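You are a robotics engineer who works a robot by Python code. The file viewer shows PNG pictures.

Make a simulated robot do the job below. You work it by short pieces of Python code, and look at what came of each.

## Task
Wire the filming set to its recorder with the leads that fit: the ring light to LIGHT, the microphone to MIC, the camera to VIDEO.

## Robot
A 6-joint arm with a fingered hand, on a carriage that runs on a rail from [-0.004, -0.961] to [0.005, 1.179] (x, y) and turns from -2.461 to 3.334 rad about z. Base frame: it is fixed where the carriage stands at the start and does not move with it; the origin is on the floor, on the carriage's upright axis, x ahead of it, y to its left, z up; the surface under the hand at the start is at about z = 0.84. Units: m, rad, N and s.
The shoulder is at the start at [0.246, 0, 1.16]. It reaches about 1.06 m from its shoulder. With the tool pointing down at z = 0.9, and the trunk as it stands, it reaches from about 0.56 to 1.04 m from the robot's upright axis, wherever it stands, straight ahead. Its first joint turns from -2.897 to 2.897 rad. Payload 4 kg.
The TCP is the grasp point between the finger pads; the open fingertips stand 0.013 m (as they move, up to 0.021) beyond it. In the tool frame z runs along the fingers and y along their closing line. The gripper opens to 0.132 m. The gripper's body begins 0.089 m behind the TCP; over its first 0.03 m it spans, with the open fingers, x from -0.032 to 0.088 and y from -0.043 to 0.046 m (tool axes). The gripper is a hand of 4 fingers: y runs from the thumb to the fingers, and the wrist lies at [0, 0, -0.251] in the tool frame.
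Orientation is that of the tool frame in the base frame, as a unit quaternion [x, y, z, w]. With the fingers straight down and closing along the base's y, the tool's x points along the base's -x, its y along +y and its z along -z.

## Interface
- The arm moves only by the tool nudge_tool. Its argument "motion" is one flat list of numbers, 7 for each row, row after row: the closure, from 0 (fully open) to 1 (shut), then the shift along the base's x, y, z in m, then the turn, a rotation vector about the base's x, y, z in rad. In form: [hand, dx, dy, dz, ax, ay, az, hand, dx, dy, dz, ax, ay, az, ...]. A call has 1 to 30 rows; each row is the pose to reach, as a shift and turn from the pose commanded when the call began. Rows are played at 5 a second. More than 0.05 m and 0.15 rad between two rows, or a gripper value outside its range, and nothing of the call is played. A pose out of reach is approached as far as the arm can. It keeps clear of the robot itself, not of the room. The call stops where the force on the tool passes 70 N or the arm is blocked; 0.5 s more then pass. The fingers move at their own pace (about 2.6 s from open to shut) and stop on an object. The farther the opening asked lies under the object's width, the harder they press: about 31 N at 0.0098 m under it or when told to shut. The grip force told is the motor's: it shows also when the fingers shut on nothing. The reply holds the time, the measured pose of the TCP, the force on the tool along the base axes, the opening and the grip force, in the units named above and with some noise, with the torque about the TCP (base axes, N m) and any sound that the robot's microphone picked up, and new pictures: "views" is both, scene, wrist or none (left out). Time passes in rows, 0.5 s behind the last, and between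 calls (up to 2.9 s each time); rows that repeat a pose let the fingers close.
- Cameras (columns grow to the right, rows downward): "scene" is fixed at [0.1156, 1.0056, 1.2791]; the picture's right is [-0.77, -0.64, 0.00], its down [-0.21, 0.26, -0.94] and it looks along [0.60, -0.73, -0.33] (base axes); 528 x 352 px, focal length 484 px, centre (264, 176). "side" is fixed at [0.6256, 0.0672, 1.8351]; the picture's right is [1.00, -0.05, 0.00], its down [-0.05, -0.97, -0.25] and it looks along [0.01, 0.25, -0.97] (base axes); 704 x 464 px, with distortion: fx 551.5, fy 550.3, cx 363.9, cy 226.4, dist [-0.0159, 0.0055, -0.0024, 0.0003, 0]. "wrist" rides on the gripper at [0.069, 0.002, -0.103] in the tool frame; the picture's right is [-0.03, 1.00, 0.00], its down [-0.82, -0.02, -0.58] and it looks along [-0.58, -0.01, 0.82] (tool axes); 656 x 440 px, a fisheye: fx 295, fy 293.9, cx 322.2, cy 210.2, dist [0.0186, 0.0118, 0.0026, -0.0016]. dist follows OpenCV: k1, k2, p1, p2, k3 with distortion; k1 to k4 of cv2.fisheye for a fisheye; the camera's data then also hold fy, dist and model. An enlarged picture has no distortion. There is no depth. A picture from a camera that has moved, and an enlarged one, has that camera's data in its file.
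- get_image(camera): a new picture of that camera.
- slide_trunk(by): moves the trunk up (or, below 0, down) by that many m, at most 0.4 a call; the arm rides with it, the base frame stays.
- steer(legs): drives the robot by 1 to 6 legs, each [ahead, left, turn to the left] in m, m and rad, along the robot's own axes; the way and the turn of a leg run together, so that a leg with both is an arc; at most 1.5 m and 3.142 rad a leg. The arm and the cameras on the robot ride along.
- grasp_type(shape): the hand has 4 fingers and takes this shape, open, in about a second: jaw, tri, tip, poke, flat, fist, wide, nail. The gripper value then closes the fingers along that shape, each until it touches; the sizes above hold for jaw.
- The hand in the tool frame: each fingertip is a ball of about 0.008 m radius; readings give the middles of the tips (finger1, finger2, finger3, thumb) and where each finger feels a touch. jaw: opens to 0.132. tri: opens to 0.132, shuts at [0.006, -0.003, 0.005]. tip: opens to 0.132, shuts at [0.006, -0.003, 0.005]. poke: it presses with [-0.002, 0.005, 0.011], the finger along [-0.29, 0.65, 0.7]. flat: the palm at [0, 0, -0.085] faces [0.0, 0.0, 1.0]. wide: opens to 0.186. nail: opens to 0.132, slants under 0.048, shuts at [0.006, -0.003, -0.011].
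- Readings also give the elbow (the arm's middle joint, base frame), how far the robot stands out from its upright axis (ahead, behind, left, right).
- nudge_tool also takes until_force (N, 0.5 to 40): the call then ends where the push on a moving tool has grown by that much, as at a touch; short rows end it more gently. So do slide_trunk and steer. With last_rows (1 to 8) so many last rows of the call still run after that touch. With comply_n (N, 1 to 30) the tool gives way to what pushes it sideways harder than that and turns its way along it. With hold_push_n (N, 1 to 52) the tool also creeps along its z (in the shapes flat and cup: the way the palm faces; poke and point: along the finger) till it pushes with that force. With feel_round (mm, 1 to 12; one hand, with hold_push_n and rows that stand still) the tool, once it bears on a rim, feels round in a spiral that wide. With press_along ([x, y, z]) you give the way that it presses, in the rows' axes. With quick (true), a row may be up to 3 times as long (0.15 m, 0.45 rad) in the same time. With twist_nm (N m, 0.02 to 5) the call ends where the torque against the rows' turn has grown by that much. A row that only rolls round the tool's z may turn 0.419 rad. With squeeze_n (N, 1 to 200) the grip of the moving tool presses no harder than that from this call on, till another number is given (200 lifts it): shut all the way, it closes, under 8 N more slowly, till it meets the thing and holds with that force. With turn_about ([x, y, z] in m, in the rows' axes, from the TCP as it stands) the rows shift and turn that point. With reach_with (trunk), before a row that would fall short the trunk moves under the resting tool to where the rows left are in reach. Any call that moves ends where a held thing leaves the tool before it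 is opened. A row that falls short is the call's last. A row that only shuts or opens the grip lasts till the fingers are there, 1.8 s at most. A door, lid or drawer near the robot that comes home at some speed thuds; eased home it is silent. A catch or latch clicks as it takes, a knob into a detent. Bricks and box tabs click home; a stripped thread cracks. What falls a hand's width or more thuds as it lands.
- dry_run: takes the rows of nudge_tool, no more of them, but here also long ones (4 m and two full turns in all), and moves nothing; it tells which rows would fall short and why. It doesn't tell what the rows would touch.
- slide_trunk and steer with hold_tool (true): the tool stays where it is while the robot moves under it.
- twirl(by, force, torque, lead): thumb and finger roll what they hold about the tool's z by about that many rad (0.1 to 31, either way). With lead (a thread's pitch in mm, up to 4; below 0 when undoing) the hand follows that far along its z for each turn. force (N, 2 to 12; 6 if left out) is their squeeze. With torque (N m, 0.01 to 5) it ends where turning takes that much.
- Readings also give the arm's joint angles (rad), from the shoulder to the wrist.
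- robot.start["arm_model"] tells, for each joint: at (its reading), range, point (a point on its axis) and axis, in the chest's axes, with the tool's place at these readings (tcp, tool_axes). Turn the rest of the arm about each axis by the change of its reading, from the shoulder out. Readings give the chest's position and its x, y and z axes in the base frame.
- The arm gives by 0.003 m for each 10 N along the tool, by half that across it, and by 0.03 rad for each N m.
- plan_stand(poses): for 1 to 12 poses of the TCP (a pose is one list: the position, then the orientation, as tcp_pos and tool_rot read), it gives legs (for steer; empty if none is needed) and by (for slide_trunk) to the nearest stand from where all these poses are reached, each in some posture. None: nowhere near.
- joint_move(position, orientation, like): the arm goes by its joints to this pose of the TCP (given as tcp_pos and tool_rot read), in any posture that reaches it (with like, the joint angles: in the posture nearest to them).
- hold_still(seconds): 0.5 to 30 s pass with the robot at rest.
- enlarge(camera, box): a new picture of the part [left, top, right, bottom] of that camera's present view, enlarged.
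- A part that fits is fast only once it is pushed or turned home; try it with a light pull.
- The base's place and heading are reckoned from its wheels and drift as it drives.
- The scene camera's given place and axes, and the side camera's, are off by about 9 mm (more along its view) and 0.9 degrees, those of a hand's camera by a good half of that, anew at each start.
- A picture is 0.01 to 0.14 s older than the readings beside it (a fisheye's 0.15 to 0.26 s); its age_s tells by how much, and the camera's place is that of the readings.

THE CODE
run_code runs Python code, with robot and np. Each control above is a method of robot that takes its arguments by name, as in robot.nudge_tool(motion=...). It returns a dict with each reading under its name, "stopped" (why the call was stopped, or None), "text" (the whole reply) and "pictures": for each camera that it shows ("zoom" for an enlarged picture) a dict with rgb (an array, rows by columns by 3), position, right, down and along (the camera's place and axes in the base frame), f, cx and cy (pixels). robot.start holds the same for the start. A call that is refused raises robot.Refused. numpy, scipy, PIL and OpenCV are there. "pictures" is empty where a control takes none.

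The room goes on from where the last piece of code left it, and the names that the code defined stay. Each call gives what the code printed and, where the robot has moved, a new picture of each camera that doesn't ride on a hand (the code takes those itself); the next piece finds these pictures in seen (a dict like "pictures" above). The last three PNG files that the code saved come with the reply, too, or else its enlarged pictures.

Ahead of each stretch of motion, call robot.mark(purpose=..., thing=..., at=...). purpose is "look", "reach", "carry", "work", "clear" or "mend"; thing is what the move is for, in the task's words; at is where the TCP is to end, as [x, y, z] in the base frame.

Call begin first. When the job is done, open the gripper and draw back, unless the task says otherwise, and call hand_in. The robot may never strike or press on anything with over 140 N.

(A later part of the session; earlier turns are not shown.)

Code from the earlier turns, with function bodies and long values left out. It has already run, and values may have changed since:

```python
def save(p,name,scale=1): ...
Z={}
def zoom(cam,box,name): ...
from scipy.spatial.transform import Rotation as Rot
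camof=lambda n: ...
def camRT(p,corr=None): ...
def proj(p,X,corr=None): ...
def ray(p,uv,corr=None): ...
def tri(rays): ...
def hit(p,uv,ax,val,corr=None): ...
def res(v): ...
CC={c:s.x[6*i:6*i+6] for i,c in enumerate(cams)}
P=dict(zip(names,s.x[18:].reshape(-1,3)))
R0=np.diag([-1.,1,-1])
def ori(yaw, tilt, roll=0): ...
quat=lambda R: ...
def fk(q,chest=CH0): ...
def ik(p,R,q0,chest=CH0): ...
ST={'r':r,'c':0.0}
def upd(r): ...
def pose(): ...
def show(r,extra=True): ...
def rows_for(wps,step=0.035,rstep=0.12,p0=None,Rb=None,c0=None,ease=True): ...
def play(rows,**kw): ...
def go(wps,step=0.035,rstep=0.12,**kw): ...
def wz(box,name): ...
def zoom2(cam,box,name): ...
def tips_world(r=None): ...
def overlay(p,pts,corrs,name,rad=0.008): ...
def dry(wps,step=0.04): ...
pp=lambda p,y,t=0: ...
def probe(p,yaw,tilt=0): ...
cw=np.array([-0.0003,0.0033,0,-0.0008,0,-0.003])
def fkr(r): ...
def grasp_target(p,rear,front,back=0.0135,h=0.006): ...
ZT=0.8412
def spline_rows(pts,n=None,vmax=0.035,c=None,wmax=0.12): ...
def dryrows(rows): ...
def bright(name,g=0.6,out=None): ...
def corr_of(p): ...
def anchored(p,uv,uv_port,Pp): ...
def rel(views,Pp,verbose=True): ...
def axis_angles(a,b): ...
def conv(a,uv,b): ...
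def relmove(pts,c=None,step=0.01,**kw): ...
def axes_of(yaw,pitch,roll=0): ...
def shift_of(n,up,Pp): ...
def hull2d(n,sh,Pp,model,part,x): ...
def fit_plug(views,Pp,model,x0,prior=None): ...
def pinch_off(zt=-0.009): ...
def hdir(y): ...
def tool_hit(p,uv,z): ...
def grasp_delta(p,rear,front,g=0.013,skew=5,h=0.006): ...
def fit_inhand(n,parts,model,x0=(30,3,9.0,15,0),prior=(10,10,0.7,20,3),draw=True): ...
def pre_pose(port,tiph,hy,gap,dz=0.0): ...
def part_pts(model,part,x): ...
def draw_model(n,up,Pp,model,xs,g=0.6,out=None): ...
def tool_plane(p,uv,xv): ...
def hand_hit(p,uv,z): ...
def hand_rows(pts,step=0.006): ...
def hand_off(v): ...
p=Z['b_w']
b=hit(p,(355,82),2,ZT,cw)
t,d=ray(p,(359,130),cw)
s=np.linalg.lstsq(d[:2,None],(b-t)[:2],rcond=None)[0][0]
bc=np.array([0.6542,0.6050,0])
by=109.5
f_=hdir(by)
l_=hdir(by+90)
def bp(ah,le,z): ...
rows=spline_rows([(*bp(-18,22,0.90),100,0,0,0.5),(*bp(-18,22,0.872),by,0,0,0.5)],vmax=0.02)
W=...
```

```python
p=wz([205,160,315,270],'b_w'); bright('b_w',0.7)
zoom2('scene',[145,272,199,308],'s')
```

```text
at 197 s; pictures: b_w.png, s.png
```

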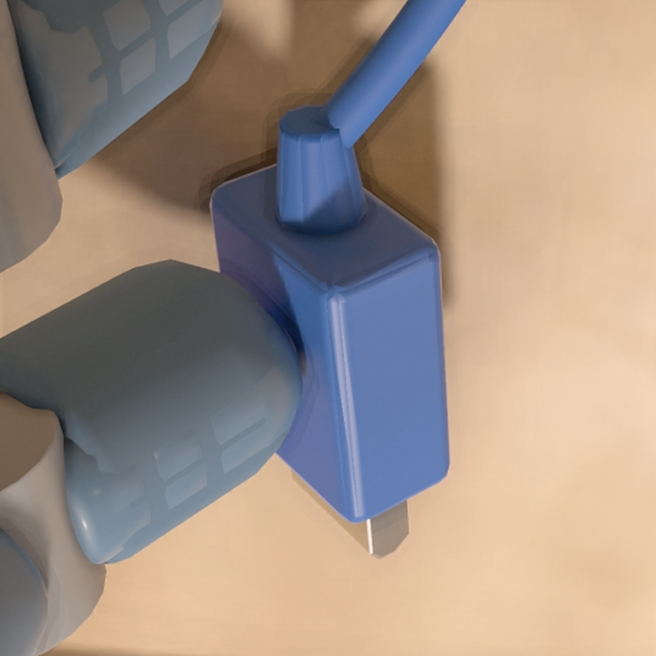

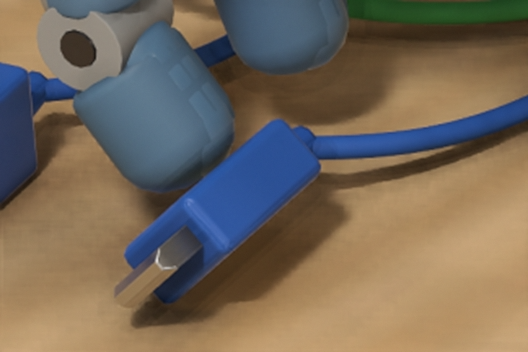

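```python
def hmove(pts,**kw):
    """cumulative (ahead,left,up) mm in the hand's heading frame, optional closure and step"""
    p0,Rb=pose(); y0=Rot.from_matrix(Rb@R0.T).as_euler('ZXY',degrees=True)[0]; f=hdir(y0); l=hdir(y0+90); wps=[]
    for q in pts: wps.append((p0+(f*q[0]+l*q[1]+np.array([0,0,q[2]]))/1000,Rb,q[3],q[4] if len(q)>4 else 0.005))
    r=play(rows_for(wps),**kw); print('fk',fkr(r)[0]); return r
r=hmove([(0,-6,-3,.5,.003),(0,-7,-11.5,.5,.003),(0,-7,-11.5,.5)],until_force=4)
zoom2('scene',[135,265,225,325],'s')
p=wz([205,150,335,280],'b_w'); bright('b_w',0.7)
```

```text
{'time_s': 198.6, 'stopped': None, 'tcp_pos': [0.6256, 0.5752, 0.8527], 'force': [0.0, 0.6, -1.1], 'ft_torque': [-0.02, 0.01, 0.03], 'opening': 0.0665, 'grasp_force': 0.0, 'fingertips': [[0.018, 0.0409, 0.0006], [-0.0178, 0.041, 0.0021], [-0.0174, -0.0409, 0.0019], [0.0189, -0.042, 0.0019]], 'joint angles': [-0.948, 0.456, 0.0, 1.841, 0.007, 0.841, -2.541]}
  > joints allow a turn about the tool's z of: [5.411, -0.349]
  yaw 109.54 roll 0.20 tilt 0.28
fk [0.6255 0.5754 0.8535]
at 199 s; pictures: scene, side, s.png, b_w.png
```

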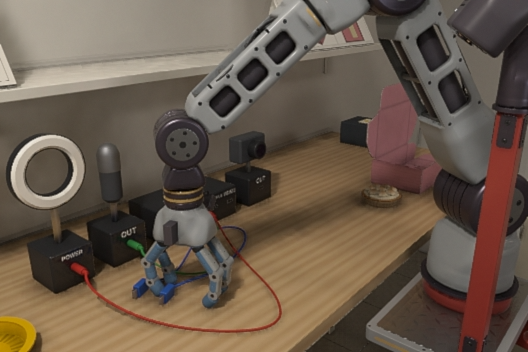

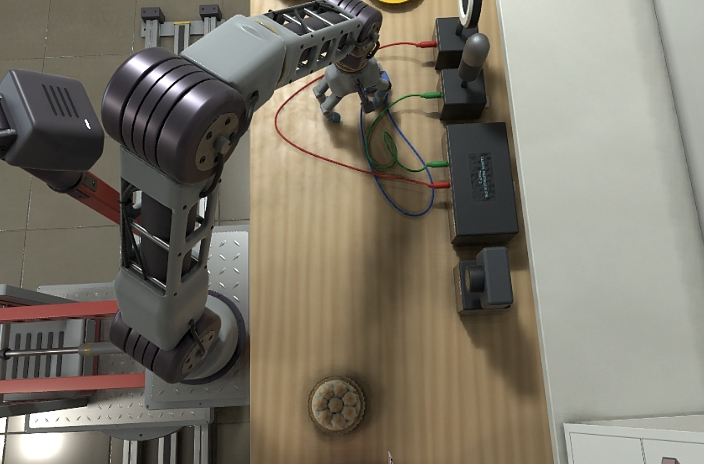

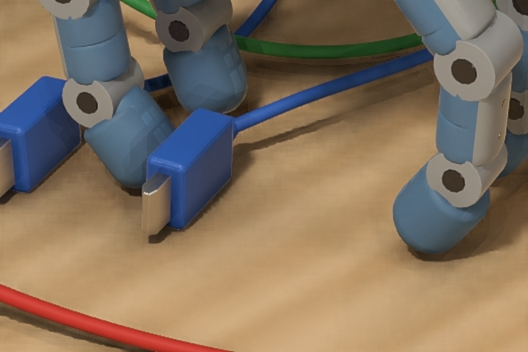

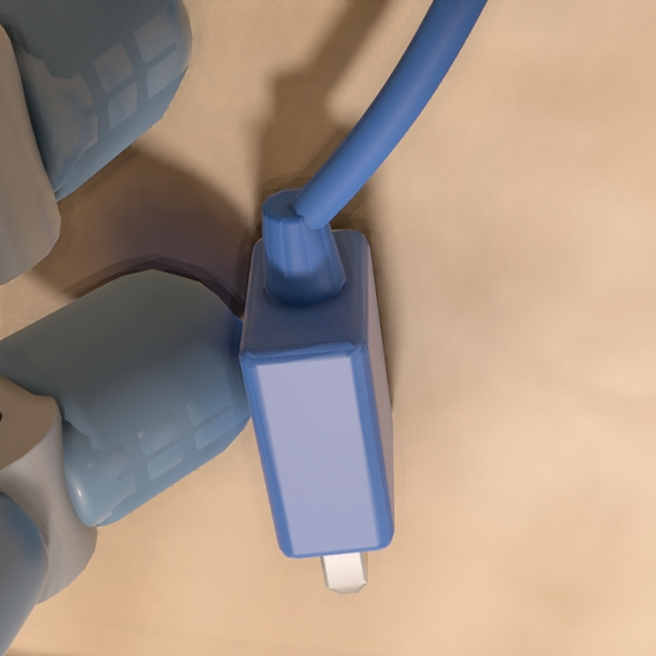

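```python
r=hmove([(0,8,0,.5,.004),(0,7,7.5,.5,.004),(0,40,7.0,.5,.003),(0,40,7.0,.5),(0,40,7.0,.5)],until_force=5)
zoom2('scene',[135,265,240,335],'s')
p=wz([205,150,335,280],'b_w'); bright('b_w',0.7)
```

```text
{'time_s': 202.5, 'stopped': None, 'tcp_pos': [0.5867, 0.561, 0.8601], 'force': [-0.7, 0.2, 1.0], 'ft_torque': [0.0, 0.02, 0.02], 'opening': 0.0663, 'grasp_force': 0.0, 'fingertips': [[0.018, 0.0409, 0.0006], [-0.0178, 0.041, 0.0021], [-0.0184, -0.041, 0.001], [0.0189, -0.0406, 0.0018]], 'joint angles': [-0.997, 0.382, 0.0, 1.943, 0.007, 0.813, -2.492]}
  > mean force: [0.15, 0.36, 0.54]
  > touch: [-, -, [-0.0172, -0.0371, 0.0075], -]
  > joints allow a turn about the tool's z of: [5.411, -0.524]
  yaw 109.54 roll 0.10 tilt 0.35
fk [0.5856 0.5617 0.8605]
at 203 s; pictures: scene, side, s.png, b_w.png
```

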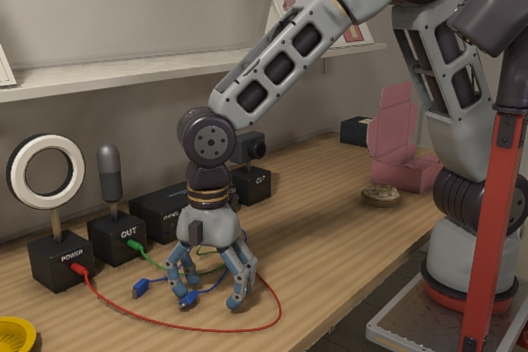

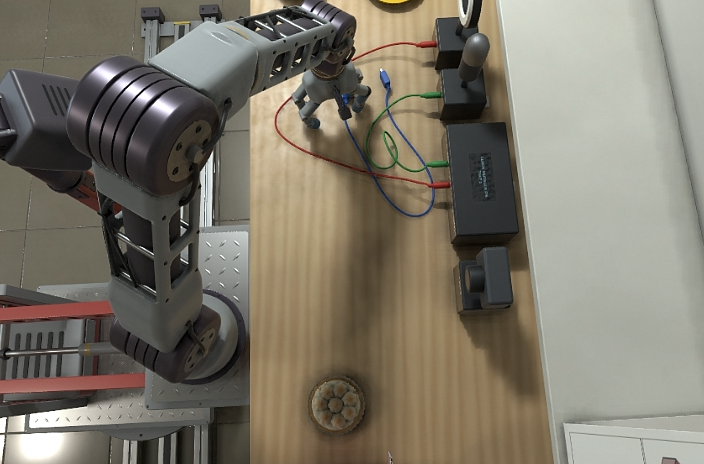

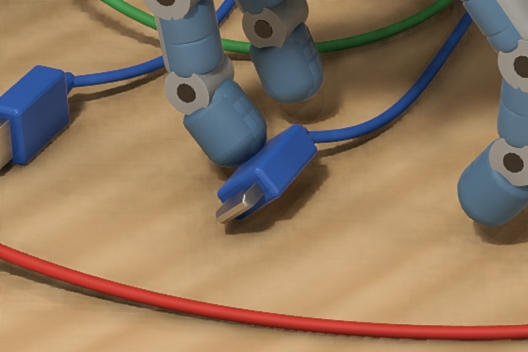

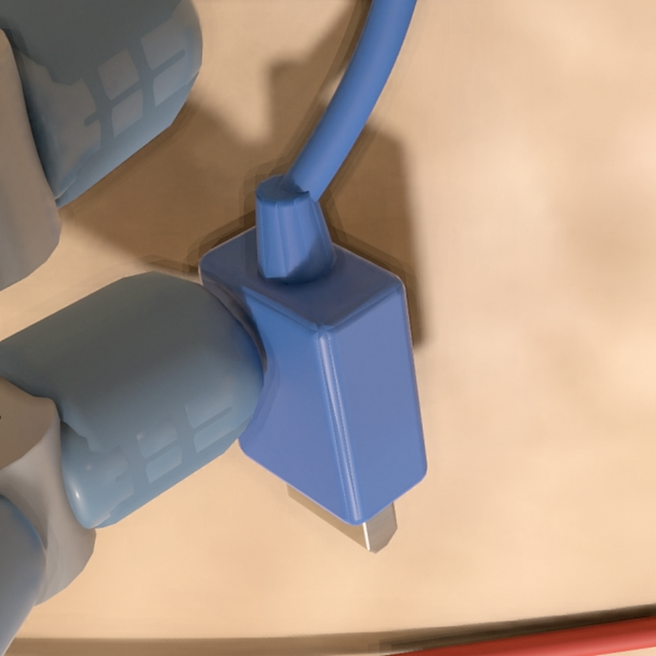

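```python
r=hmove([(0,8,5.5,.5,.0025),(0,10,2,.5,.002),(0,11,-2.5,.5,.001)],until_force=3)
zoom2('scene',[150,270,240,330],'s')
p=wz([205,150,335,280],'b_w'); bright('b_w',0.7)
```

```text
{'time_s': 205.4, 'stopped': None, 'tcp_pos': [0.5766, 0.557, 0.8574], 'force': [-0.1, -0.4, 1.2], 'ft_torque': [0.05, -0.05, -0.01], 'opening': 0.0662, 'grasp_force': 0.1, 'fingertips': [[0.018, 0.0409, 0.0006], [-0.0178, 0.041, 0.0021], [-0.0184, -0.041, 0.001], [0.0189, -0.0406, 0.0018]], 'joint angles': [-1.011, 0.368, 0.0, 1.972, 0.007, 0.796, -2.478]}
  > touch: [-, -, [-0.0174, -0.0377, 0.006], -]
  > joints allow a turn about the tool's z of: [5.411, -0.524]
  yaw 109.54 roll 0.01 tilt 0.41
fk [0.5754 0.5584 0.8587]
at 206 s; pictures: scene, side, s.png, b_w.png
```

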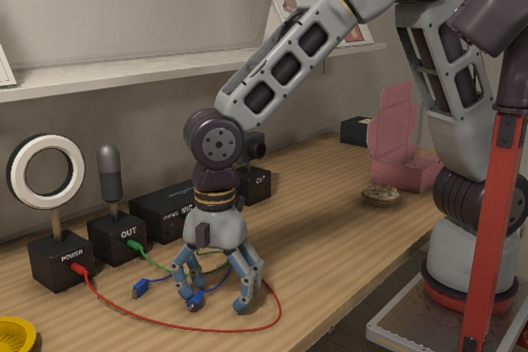

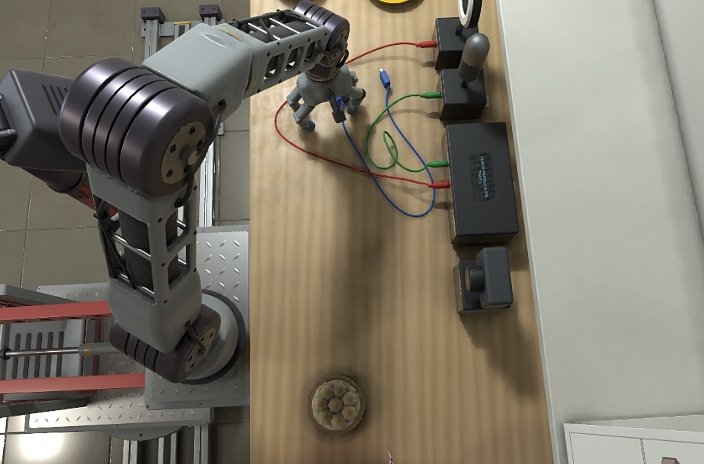

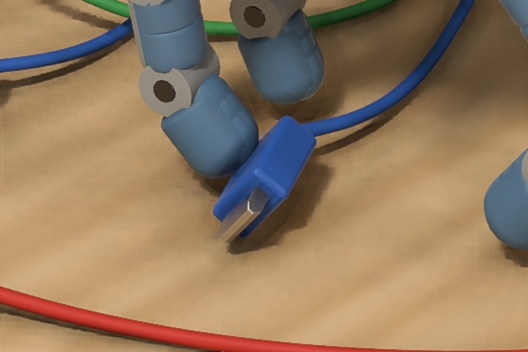

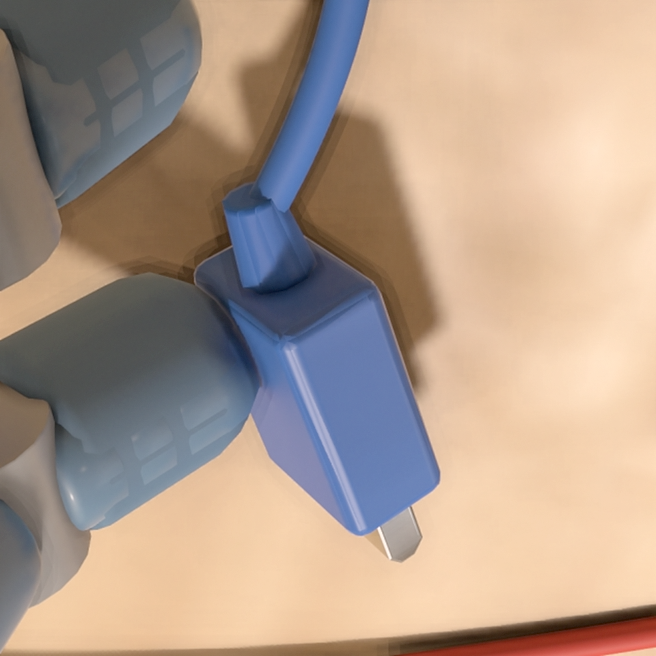

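```python
import inspect
r=robot.get_image(camera='side')
from PIL import Image
Image.fromarray(r['pictures']['side']['rgb']).resize((1408,928),Image.LANCZOS).save('side_now.png')
r2=robot.get_image(camera='scene')
Image.fromarray(r2['pictures']['scene']['rgb']).resize((1056,704),Image.LANCZOS).save('scene_now.png')
r3=robot.get_image(camera='wrist')
Image.fromarray(r3['pictures']['wrist']['rgb']).resize((1312,880),Image.LANCZOS).save('wrist_now.png')
print(r3['text'])
```

```text
taken
at 206 s; pictures: side_now.png, scene_now.png, wrist_now.png
```

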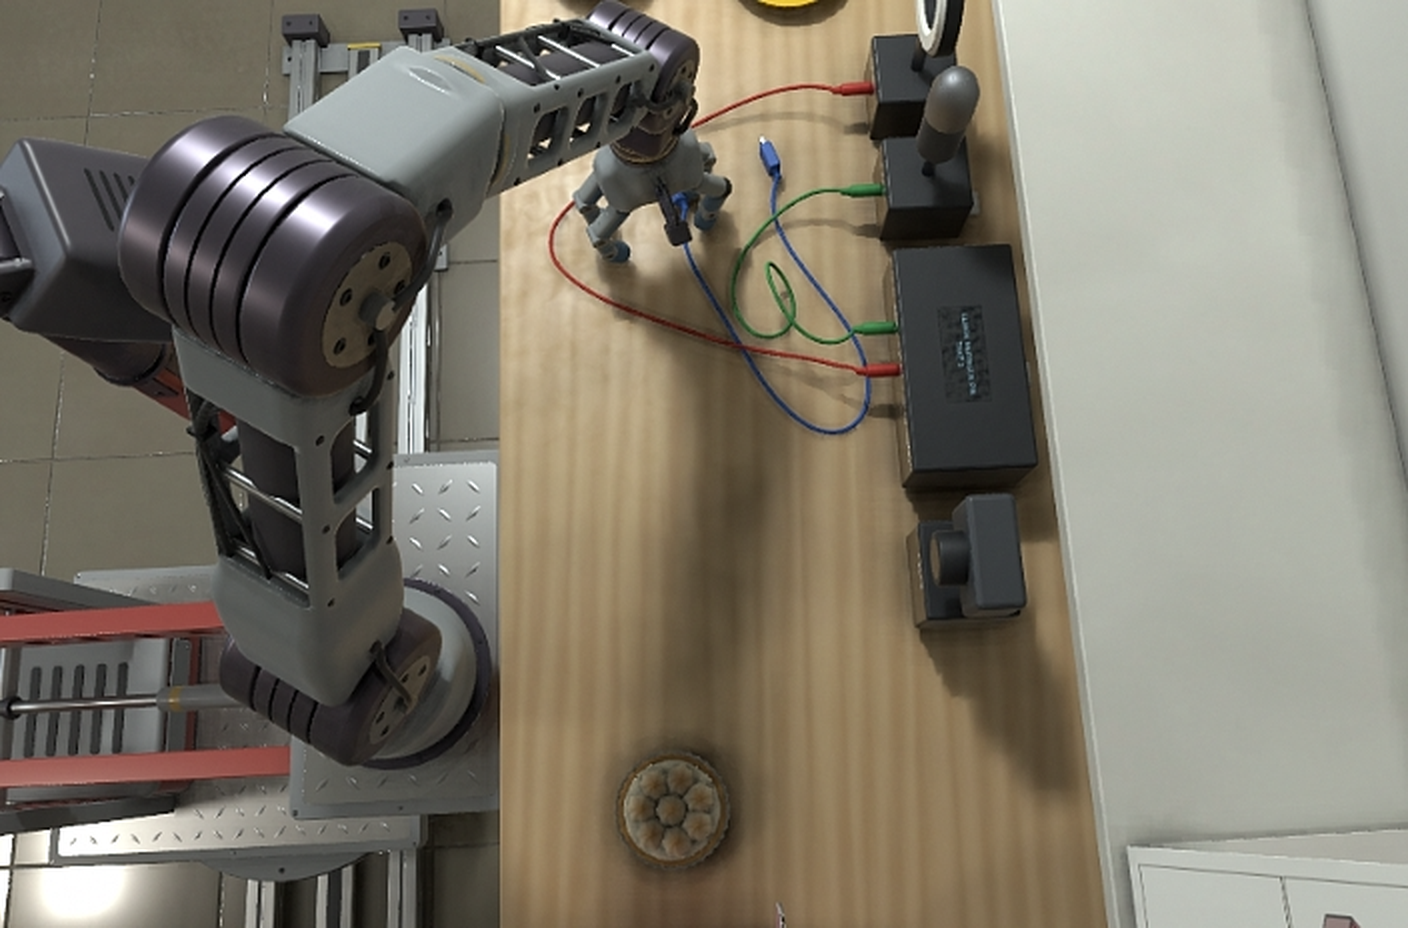

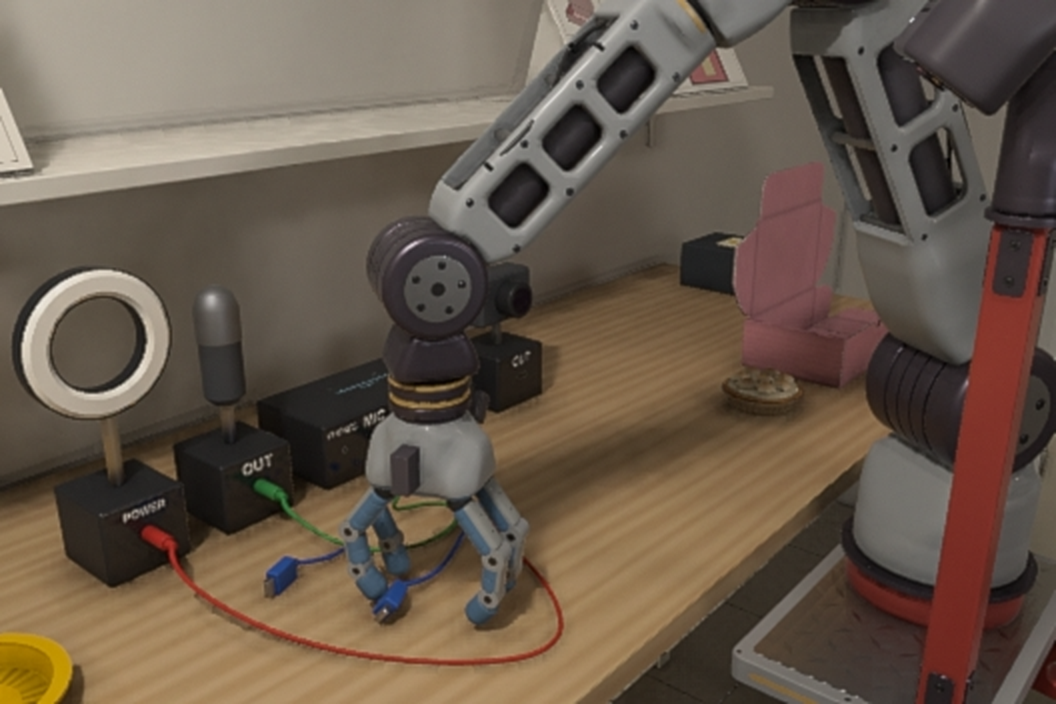

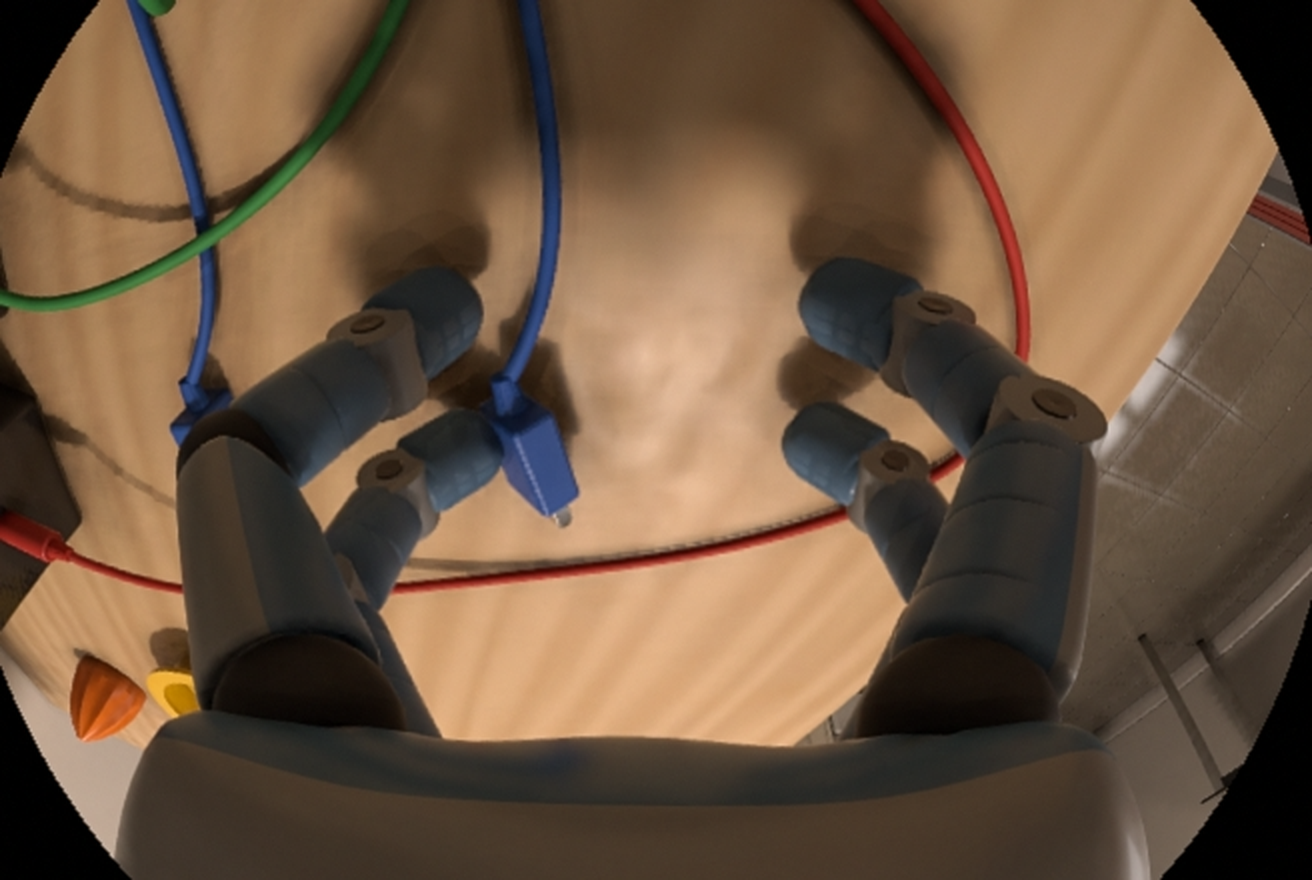

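```python
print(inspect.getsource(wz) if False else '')
wz([215,165,315,275],'wA')
zoom2('scene',[165,270,225,320],'scA')
zoom2('side',[325,85,365,120],'sdA')
print(Z.keys())
print({k:(v if k!='rgb' else v.shape) for k,v in Z['wA'].items()})
print(ST.keys() if hasattr(ST,'keys') else ST)
```

```text
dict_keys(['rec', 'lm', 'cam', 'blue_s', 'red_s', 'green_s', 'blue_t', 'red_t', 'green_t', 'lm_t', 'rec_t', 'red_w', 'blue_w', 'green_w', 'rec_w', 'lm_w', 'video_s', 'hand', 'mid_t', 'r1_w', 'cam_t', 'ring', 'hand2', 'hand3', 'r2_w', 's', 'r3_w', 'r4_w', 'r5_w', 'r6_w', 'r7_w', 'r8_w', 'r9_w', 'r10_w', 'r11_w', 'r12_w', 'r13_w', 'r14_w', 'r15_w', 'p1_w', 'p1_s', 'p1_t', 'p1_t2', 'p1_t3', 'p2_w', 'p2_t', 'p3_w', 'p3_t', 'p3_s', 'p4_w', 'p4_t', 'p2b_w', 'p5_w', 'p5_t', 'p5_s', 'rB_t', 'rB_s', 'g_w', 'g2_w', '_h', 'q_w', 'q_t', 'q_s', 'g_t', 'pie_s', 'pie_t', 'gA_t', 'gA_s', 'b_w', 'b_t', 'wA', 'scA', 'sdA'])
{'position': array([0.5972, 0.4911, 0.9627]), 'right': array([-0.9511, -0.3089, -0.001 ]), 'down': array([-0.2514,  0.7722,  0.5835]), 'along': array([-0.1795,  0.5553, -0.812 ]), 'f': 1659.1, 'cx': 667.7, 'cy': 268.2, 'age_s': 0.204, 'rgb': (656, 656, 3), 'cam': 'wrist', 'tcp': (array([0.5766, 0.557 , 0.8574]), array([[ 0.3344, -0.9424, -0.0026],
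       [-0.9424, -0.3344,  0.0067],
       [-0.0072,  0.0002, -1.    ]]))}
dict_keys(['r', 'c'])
at 206 s; pictures: wA.png, scA.png, sdA.png
```

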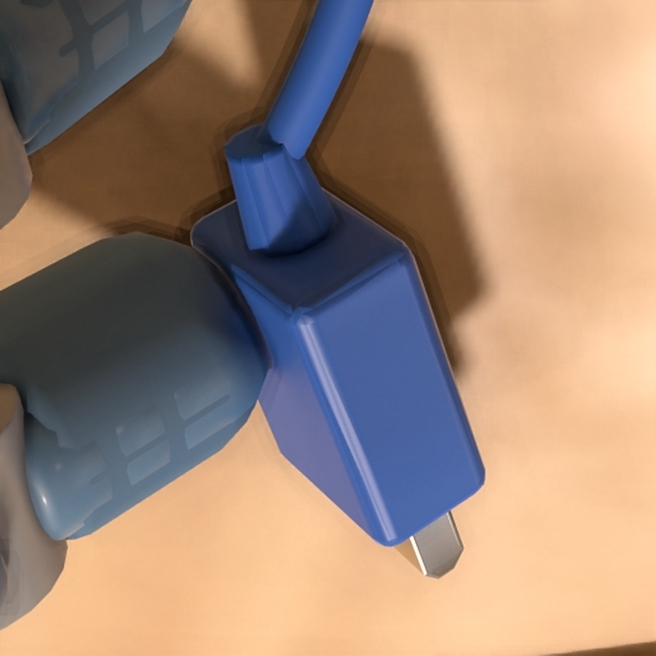

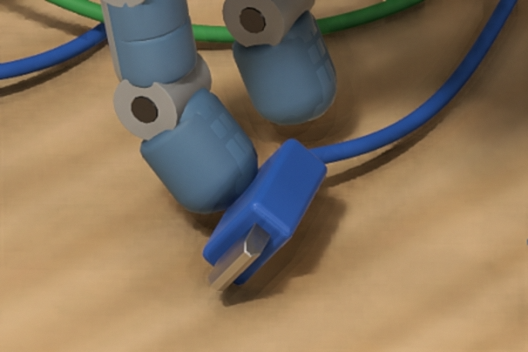

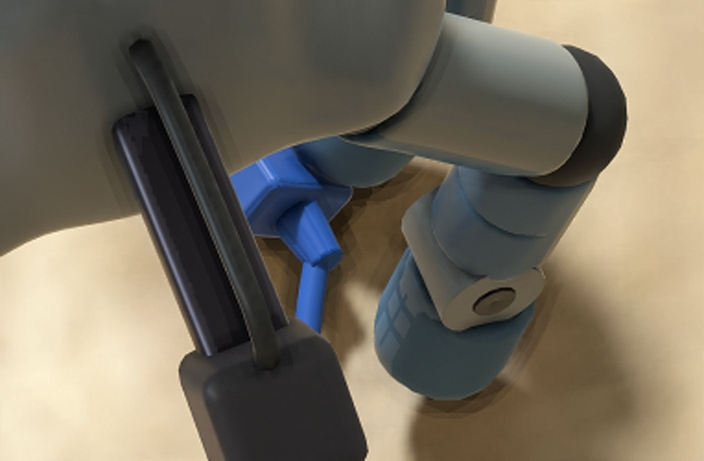

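```python
from scipy.optimize import least_squares
from scipy.spatial.transform import Rotation as Rot
print(cw, CC)
def plugR(yaw,pitch,roll):
    # columns: a (to tip), l (left when flat/edge frame), u ; roll>0 raises left side, about a
    return (Rot.from_euler('z',yaw,degrees=True)*Rot.from_euler('y',-pitch,degrees=True)*Rot.from_euler('x',roll,degrees=True)).as_matrix()
# body frame for on-edge start: x=a, y=left (thickness), z=up (width)
def corner(code,L,W,T):
    return np.array([0 if code[0]=='F' else -L, (T/2 if code[2]=='L' else -T/2), (W/2 if code[1]=='T' else -W/2)])
obsW={'RTR':(299,313),'RTL':(411,246),'RBR':(188,238),'FTR':(387,550),'FTL':(488,483),'FBR':(280,456)}
obsS={'RTR':(289,138),'RTL':(328,166),'FTR':(255,205),'FTL':(292,232),'FBR':(202,254),'FBL':(240,284)}
def res(x):
    R=plugR(*x[3:6]); o=x[:3]; L,W,T=x[6:9]; out=[]
    for k,uv in obsW.items():
        out+=list((np.array(proj(Z['wA'],o+R@corner(k,L,W,T)/1000,cw))-uv)/2)
    for k,uv in obsS.items():
        out+=list((np.array(proj(Z['scA'],o+R@corner(k,L,W,T)/1000,CC['scene']))-uv-x[9:11])/2)
    out+=list(x[9:11]/10)
    zmin=min((o+R@corner(k,L,W,T)/1000)[2] for k in ['FBL','RBL'])
    out.append((zmin-(ZT-0.0003))*2000)
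    return np.array(out)
x0=np.r_[0.595,0.595,0.852,120,0,-45,27.5,20.5,11,0,0]
s=least_squares(res,x0,x_scale=[.001]*3+[1]*8); print(np.round(s.x,4)); print(np.round(s.fun,1))
xA=s.x; R=plugR(*xA[3:6])
for k in ['FBL','RBL','FBR','RBR','FTR','RTR','FTL','RTL']: print(k,np.round(xA[:3]+R@corner(k,*xA[6:9])/1000,4))
print(ST['r']['text'])
```

```text
[-0.0003  0.0033  0.     -0.0008  0.     -0.003 ] {'scene': array([ 0.0016,  0.0017, -0.0115,  0.0028,  0.0007, -0.    ]), 'side': array([-0.0025, -0.0011,  0.0123, -0.0041, -0.0017,  0.0023]), 'wrist': array([-0.002 ,  0.0041,  0.0001, -0.0008, -0.004 , -0.0029])}
[  0.5896   0.6003   0.8524 118.6483   1.0223 -41.0098  25.4637  19.1694  10.7241  -5.5037  15.1876]
[-0.8  0.7 -0.2  1.   0.  -1.5  0.7 -0.3 -0.1 -0.7  0.7  0.7  1.4 -0.1  0.   1.7 -0.4 -2.  -0.1  0.8 -0.3 -0.6 -0.7  0.5 -0.6  1.5  0.6]
FBL [0.5915 0.6015 0.8416]
RBL [0.6037 0.5792 0.8412]
FBR [0.5986 0.6053 0.8487]
RBR [0.6108 0.583  0.8482]
FTR [0.5877 0.5991 0.8631]
RTR [0.5999 0.5767 0.8627]
FTL [0.5805 0.5953 0.8561]
RTL [0.5928 0.5729 0.8556]
time_s: 205.4
tcp_pos: [0.5766, 0.557, 0.8574]
tool_rot: [0.817, -0.577, -0.003, -0.002]
force: [-0.1, -0.4, 1.2]
ft_torque: [0.05, -0.05, -0.01]
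opening: 0.0662
grasp_force: 0.1
shape: nail
fingertips: [[0.018, 0.0409, 0.0006], [-0.0178, 0.041, 0.0021], [-0.0184, -0.041, 0.001], [0.0189, -0.0406, 0.0018]]
touch: [-, -, [-0.0174, -0.0377, 0.006], -]
joint angles: [-1.011, 0.368, 0.0, 1.972, 0.007, 0.796, -2.478]
elbow: [0.4175, 0.3061, 1.3393]
joints allow a turn about the tool's z of: [5.411, -0.524]
trunk travel left (down, up): [-0.276, 0.352]
robot x, y, heading: [-0.0011, 0.144, 0.004]
stands out: [0.656, 0.3, 1.265, 1.335]
chest position: [0.3156, 0.1437, 0.9616]
chest axes: [[1.0, -0.0024, 0.0], [0.0024, 1.0, 0.0], [0.0, 0.0, 1.0]]
at 206 s; pictures: none, as the robot has not moved
```

```python
zoom2('scene',[186,298,202,314],'tongueA')
zoom2('scene',[128,282,148,302],'tongueB')
def br(a,g=0.5): return (255*(a/255.)**g).astype(np.uint8)
ims=[Image.fromarray(Z['tongueA']['rgb']).resize((500,500)),Image.fromarray(Z['tongueB']['rgb']).resize((500,500))]
W_=Image.new('RGB',(1000,500)); [W_.paste(im,(500*i,0)) for i,im in enumerate(ims)]; W_.save('tongues.png')
Image.fromarray(br(Z['video_s']['rgb'])).resize((1056,704)).save('video_b.png')
Image.fromarray(br(Z['rec_w']['rgb'])).save('recw_b.png')
print(Z['video_s']['rgb'].shape,Z['rec_w']['rgb'].shape)
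```

```text
(352, 528, 3) (656, 656, 3)
at 206 s; pictures: tongues.png, video_b.png, recw_b.png
```

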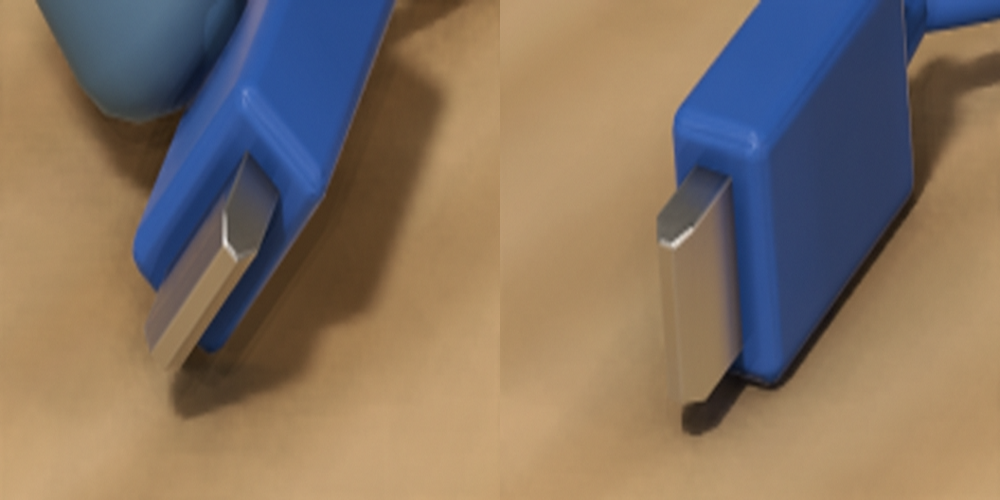

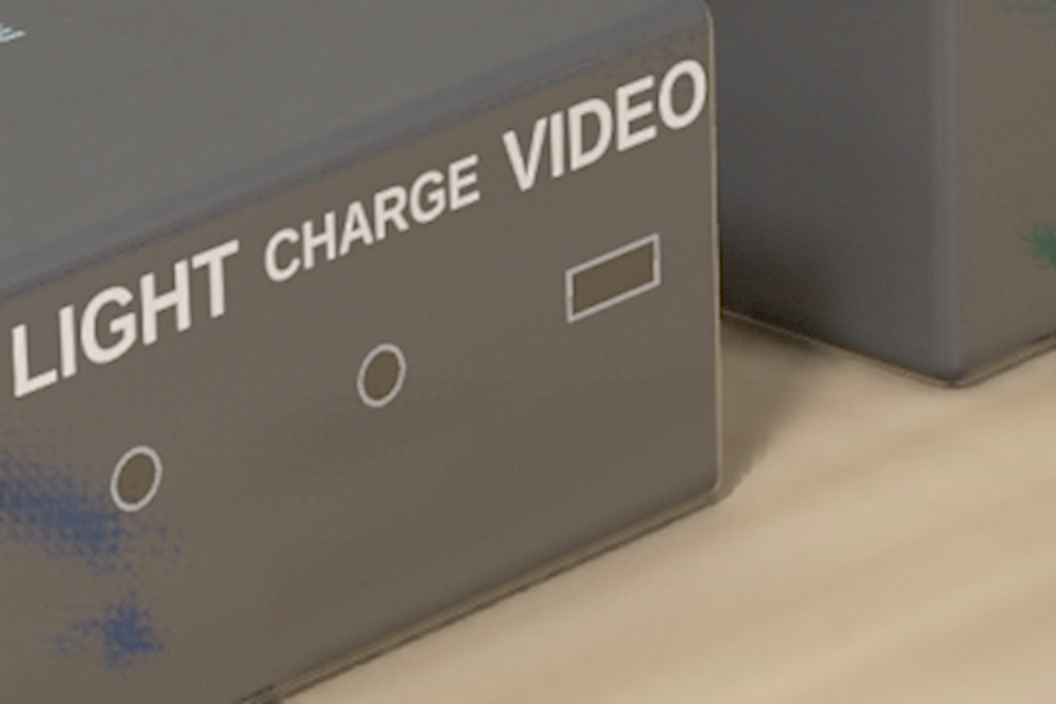

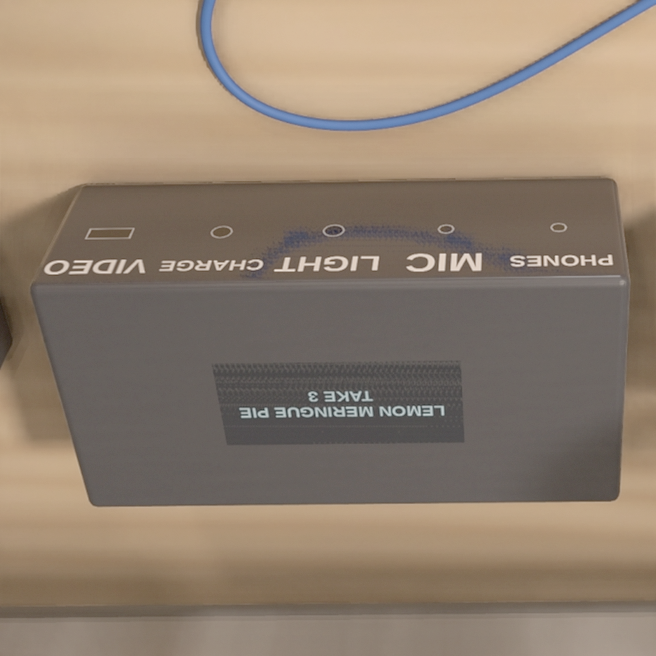

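```python
def tips(r=None):
    r=r or ST['r']; R=Rot.from_quat(r['tool_rot']).as_matrix()
    return np.array(r['tcp_pos'])+np.array(r['fingertips'])@R.T
print(np.round(tips(),4), ST['c'])
hy=118.6; a_=np.array([np.cos(np.radians(hy)),np.sin(np.radians(hy)),0]); rt=np.array([a_[1],-a_[0],0])
piv=np.array([0.5915,0.6015,0])-a_*0.0145      # pivot edge at 14.5 mm from the front
pin=piv+rt*0.0055
tgt=pin-a_*0.018; tgt[2]=0.8535
p0,R0=pose()
print(p0,tgt)
rows=[]
N=10
for i in range(1,N+1):
    f=min(1,i/6); f=f*f*(3-2*f)
    g=np.clip((i-2)/6,0,1)
    d=(tgt-p0)*f; d[2]=(tgt[2]-p0[2])*g+0.005*np.sin(np.pi*min(1,i/8))
    rv=np.array([0,0,np.radians(hy-109.5)*f])
    rows.append([0.5+0.34*g,*d,*rv])
print(np.round(rows,4))
robot.mark(purpose='mend',thing='blue lead plug',at=[float(v) for v in tgt])
r=play(rows+[rows[-1]]*2,squeeze_n=6); show(r); print(np.round(tips(),4))
wz([262,170,382,290],'wA')
zoom2('scene',[160,265,230,322],'scA')
```

```text
[[0.5441 0.5264 0.8567]
 [0.532  0.5601 0.8554]
 [0.6091 0.5881 0.8565]
 [0.6212 0.5528 0.8555]] 0.5
[0.5766 0.557  0.8574] [0.6119 0.5756 0.8535]
[[ 0.5     0.0026  0.0014  0.0019  0.      0.      0.0118]
 [ 0.5     0.0091  0.0048  0.0035  0.      0.      0.0412]
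 [ 0.5567  0.0176  0.0093  0.004   0.      0.      0.0794]
 [ 0.6133  0.0261  0.0138  0.0037  0.      0.      0.1176]
 [ 0.67    0.0327  0.0172  0.0027  0.      0.      0.1471]
 [ 0.7267  0.0353  0.0186  0.0009  0.      0.      0.1588]
 [ 0.7833  0.0353  0.0186 -0.0013  0.      0.      0.1588]
 [ 0.84    0.0353  0.0186 -0.0039  0.      0.      0.1588]
 [ 0.84    0.0353  0.0186 -0.0039  0.      0.      0.1588]
 [ 0.84    0.0353  0.0186 -0.0039  0.      0.      0.1588]]
{'time_s': 208.3, 'stopped': None, 'tcp_pos': [0.6131, 0.5755, 0.8521], 'force': [0.3, -0.7, 0.5], 'ft_torque': [-0.02, -0.01, 0.01], 'opening': 0.0205, 'grasp_force': 0.0, 'fingertips': [[0.0184, 0.0186, -0.0107], [-0.0182, 0.0175, -0.0101], [-0.0177, -0.0177, -0.011], [0.0179, -0.0193, -0.0108]], 'joint angles': [-0.969, 0.447, 0.0, 1.862, 0.01, 0.833, -2.681]}
  > mean force: [0.11, -0.16, -0.31]
  > joints allow a turn about the tool's z of: [5.585, -0.349]
  yaw 9.03 roll -0.00 tilt -0.13
{'time_s': 208.3, 'stopped': None, 'tcp_pos': [0.6131, 0.5755, 0.8521], 'force': [0.3, -0.7, 0.5], 'ft_torque': [-0.02, -0.01, 0.01], 'opening': 0.0205, 'grasp_force': 0.0, 'fingertips': [[0.0184, 0.0186, -0.0107], [-0.0182, 0.0175, -0.0101], [-0.0177, -0.0177, -0.011], [0.0179, -0.0193, -0.0108]], 'joint angles': [-0.969, 0.447, 0.0, 1.862, 0.01, 0.833, -2.681]}
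  > mean force: [0.11, -0.16, -0.31]
  > joints allow a turn about the tool's z of: [5.585, -0.349]
  yaw 9.03 roll -0.00 tilt -0.13
[[0.6056 0.5504 0.8627]
 [0.5891 0.5831 0.8624]
 [0.6202 0.5994 0.8632]
 [0.6387 0.5689 0.8627]]
at 208 s; pictures: scene, side, wA.png, scA.png
```

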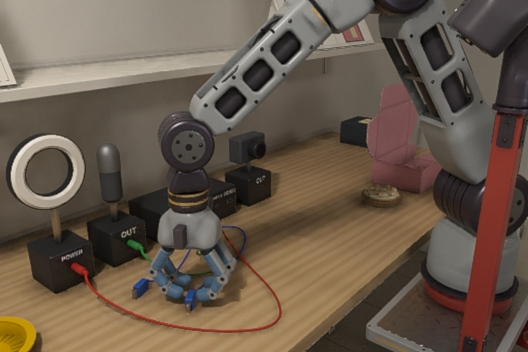

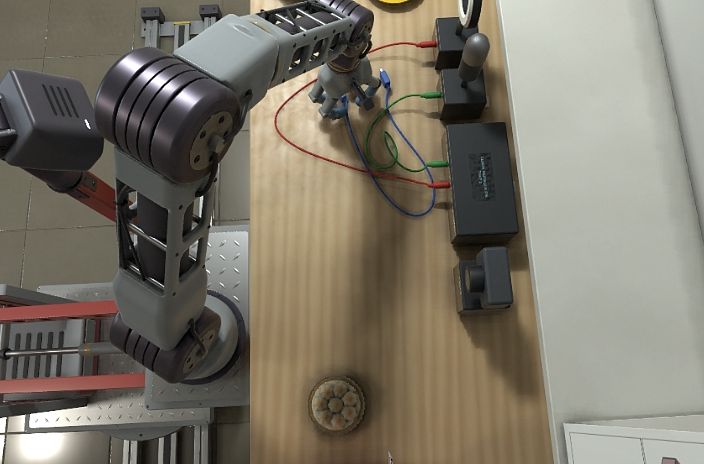

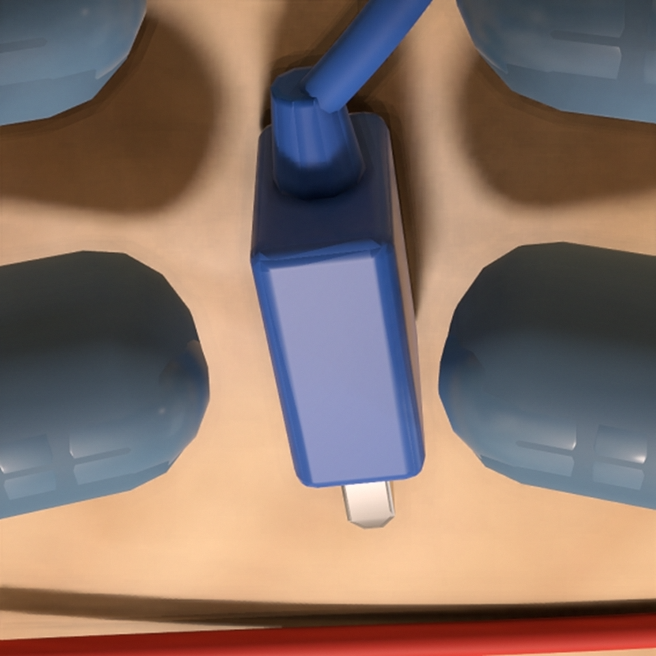

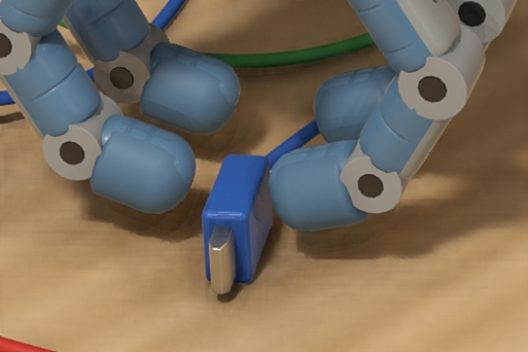

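```python
def fit_box(name,obs,x0,dims=(25.5,19.4,10.7),table=None,prior=None):
    def res(x):
        R=plugR(*x[3:6]); o=x[:3]; out=[]
        for k,uv in obs.items():
            out+=list((np.array(proj(Z[name],o+R@corner(k,*dims)/1000,cw))-uv)/2)
        if table is not None:
            zs=[(o+R@corner(a+b+c,*dims)/1000)[2] for a in 'FR' for b in 'TB' for c in 'LR']
            out.append((min(zs)-table)*2000)
        if prior is not None: out+=list((x-x0)/np.array(prior))
        return np.array(out)
    s=least_squares(res,np.array(x0,float),x_scale=[.001]*3+[1]*3)
    print('fit',np.round(s.x,4),'res',np.round(s.fun,1)); return s.x
xA=fit_box('wA',{'RTR':(250,253),'RTL':(390,241),'FTR':(298,488),'FTL':(426,480),'RBL':(387,112),'RBR':(262,120)},[0.6,0.6,0.851,125,0,0],table=ZT)
R=plugR(*xA[3:6]); print(np.round((tips()-xA[:3])@plugR(xA[3],0,0)*1000,1))
```

```text
fit [  0.5965   0.6034   0.8523 125.1144   1.0421   1.0235] res [ 0.8  0.2 -0.8 -0.6  0.9  0.2 -1.9 -1.  -0.6 -0.8  1.5  1.7  1.7]
[[-48.6  23.   10.4]
 [-12.4  17.7  10.1]
 [-16.9 -17.2  10.9]
 [-52.4 -14.7  10.4]]
at 208 s; pictures: none, as the robot has not moved
```

```python
hy=123; a_=np.array([np.cos(np.radians(hy)),np.sin(np.radians(hy)),0]); rt=np.array([a_[1],-a_[0],0])
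path=[(-18.5,22.3),(-15.5,23.2),(-12.5,24),(-9.5,24.4),(-6.5,24.5),(-3.5,24.3),(-0.5,23.8),(2.0,23.2)]
rows=[[0.84,*(rt*(x+21.5)/1000+np.array([0,0,(h-21.8)/1000])),0,0,0] for x,h in path]
p0,_=pose(); robot.mark(purpose='work',thing='blue lead plug',at=[float(v) for v in p0+np.array(rows[-1][1:4])])
r=play(rows+[rows[-1]]*2); print(np.round(tips(),4))
wz([262,170,382,290],'wA')
zoom2('scene',[150,262,220,319],'scA')
```

```text
{'time_s': 210.4, 'stopped': None, 'tcp_pos': [0.6315, 0.5877, 0.8555], 'force': [0.1, 0.0, -0.9], 'ft_torque': [0.0, 0.0, 0.01], 'opening': 0.0208, 'grasp_force': 0.0, 'fingertips': [[0.0184, 0.0186, -0.0107], [-0.0183, 0.0188, -0.01], [-0.0177, -0.0177, -0.011], [0.0179, -0.0193, -0.0108]], 'joint angles': [-0.951, 0.482, 0.0, 1.789, 0.01, 0.869, -2.698]}
  > mean force: [0.37, 0.33, 0.03]
  > joints allow a turn about the tool's z of: [5.585, -0.175]
  yaw 9.03 roll -0.00 tilt -0.13
[[0.624  0.5626 0.8661]
 [0.6063 0.5947 0.8657]
 [0.6386 0.6116 0.8666]
 [0.6571 0.5811 0.8661]]
at 210 s; pictures: scene, side, wA.png, scA.png
```

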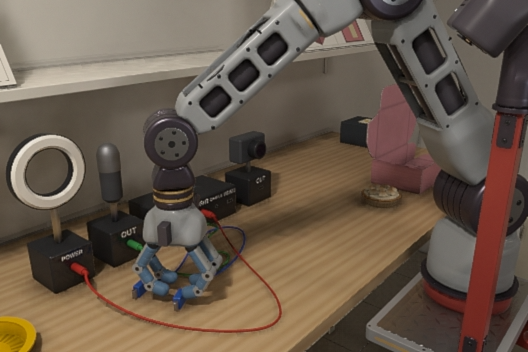

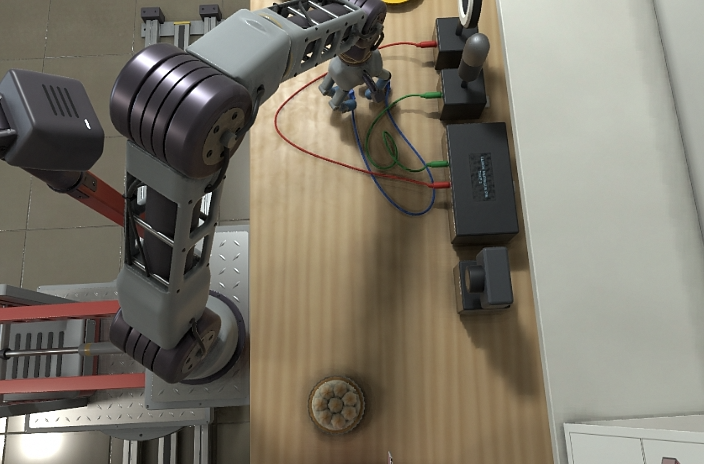

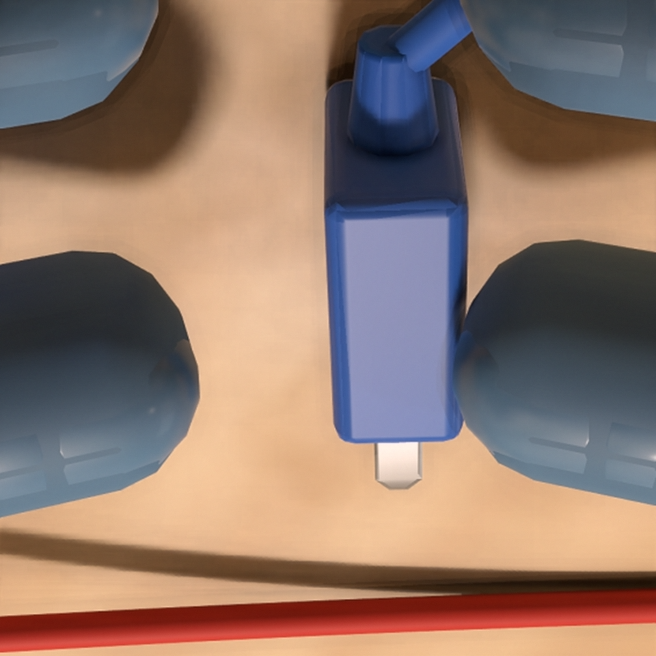

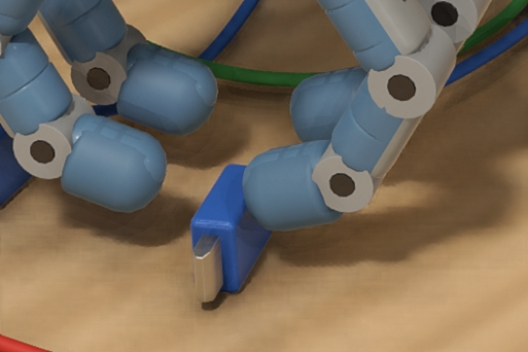

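```python
xA=fit_box('wA',{'RTR':(325,204),'RTL':(468,197),'FTR':(335,443),'FTL':(463,441),'RBL':(456,77),'RBR':(327,81)},[0.61,0.61,0.851,118,0,0],table=ZT)
print(np.round((tips()-xA[:3])@plugR(xA[3],0,0)*1000,1))
# visual check of where the tips are, by the same camera model
pw=Z['wA']; ptcp,Rt=pw['tcp']
for t in ST['r']['fingertips']:
    X=ptcp+Rt@np.array(t); uv=np.array(proj(pw,X,cw)); d=(X-pw['position'])@pw['along']
    print(np.round(uv), 'radius px for 7.5mm',round(pw['f']*0.0075/d))
print(ptcp, pose()[0])
zoom2('side',[355,55,415,115],'sdB')
```

```text
fit [  0.6136   0.6098   0.8518 119.3539   1.2477   0.7353] res [ 1.4 -1.  -1.5  0.9  1.6  0.5 -1.1  0.5 -2.1 -0.3  1.8 -0.8  0.6]
[[-46.2  14.   14.3]
 [ -9.5  13.7  13.9]
 [-10.7 -22.8  14.8]
 [-46.3 -23.9  14.3]]
[606. -11.] radius px for 7.5mm 111
[570. 391.] radius px for 7.5mm 92
[121. 401.] radius px for 7.5mm 93
[46.  7.] radius px for 7.5mm 110
[0.6315 0.5877 0.8555] [0.6315 0.5877 0.8555]
at 210 s; pictures: sdB.png
```

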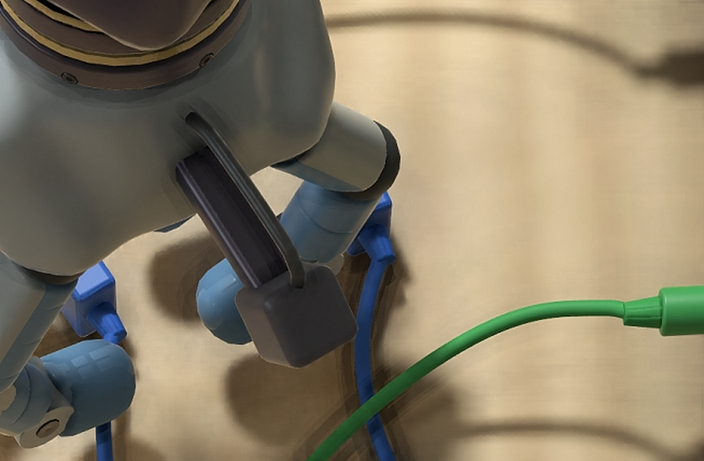

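```python
hy=119; a_=np.array([np.cos(np.radians(hy)),np.sin(np.radians(hy)),0]); rt=np.array([a_[1],-a_[0],0]); up=np.array([0,0,1.])
def prow(c,ah,right,h): return [c,*((a_*ah+rt*right+up*h)/1000),0,0,0]
p0,_=pose(); robot.mark(purpose='reach',thing='blue lead plug',at=[float(v) for v in p0+np.array(prow(0,-5,-23.3,3)[1:4])])
r=play([prow(.84,-1,-4,3.5),prow(.84,-2.5,-11,6),prow(.84,-4,-18,6.5),prow(.84,-5,-22.5,6.2),prow(.84,-5,-23.3,5.5)]+[prow(.84,-5,-23.3,5.5)]*2)
wz([262,170,382,290],'wA')
zoom2('scene',[160,262,230,319],'scA')
```

```text
{'time_s': 211.9, 'stopped': None, 'tcp_pos': [0.6136, 0.572, 0.8603], 'force': [0.6, 0.6, -0.4], 'ft_torque': [0.02, 0.0, -0.02], 'opening': 0.0208, 'grasp_force': 0.0, 'fingertips': [[0.0184, 0.0186, -0.0107], [-0.0183, 0.0188, -0.01], [-0.0177, -0.0177, -0.011], [0.0179, -0.0193, -0.0108]], 'joint angles': [-0.963, 0.429, 0.0, 1.864, 0.01, 0.846, -2.686]}
  > mean force: [-0.24, 0.19, 0.18]
  > joints allow a turn about the tool's z of: [5.585, -0.349]
  yaw 9.03 roll -0.00 tilt -0.13
at 212 s; pictures: scene, side, wA.png, scA.png
```

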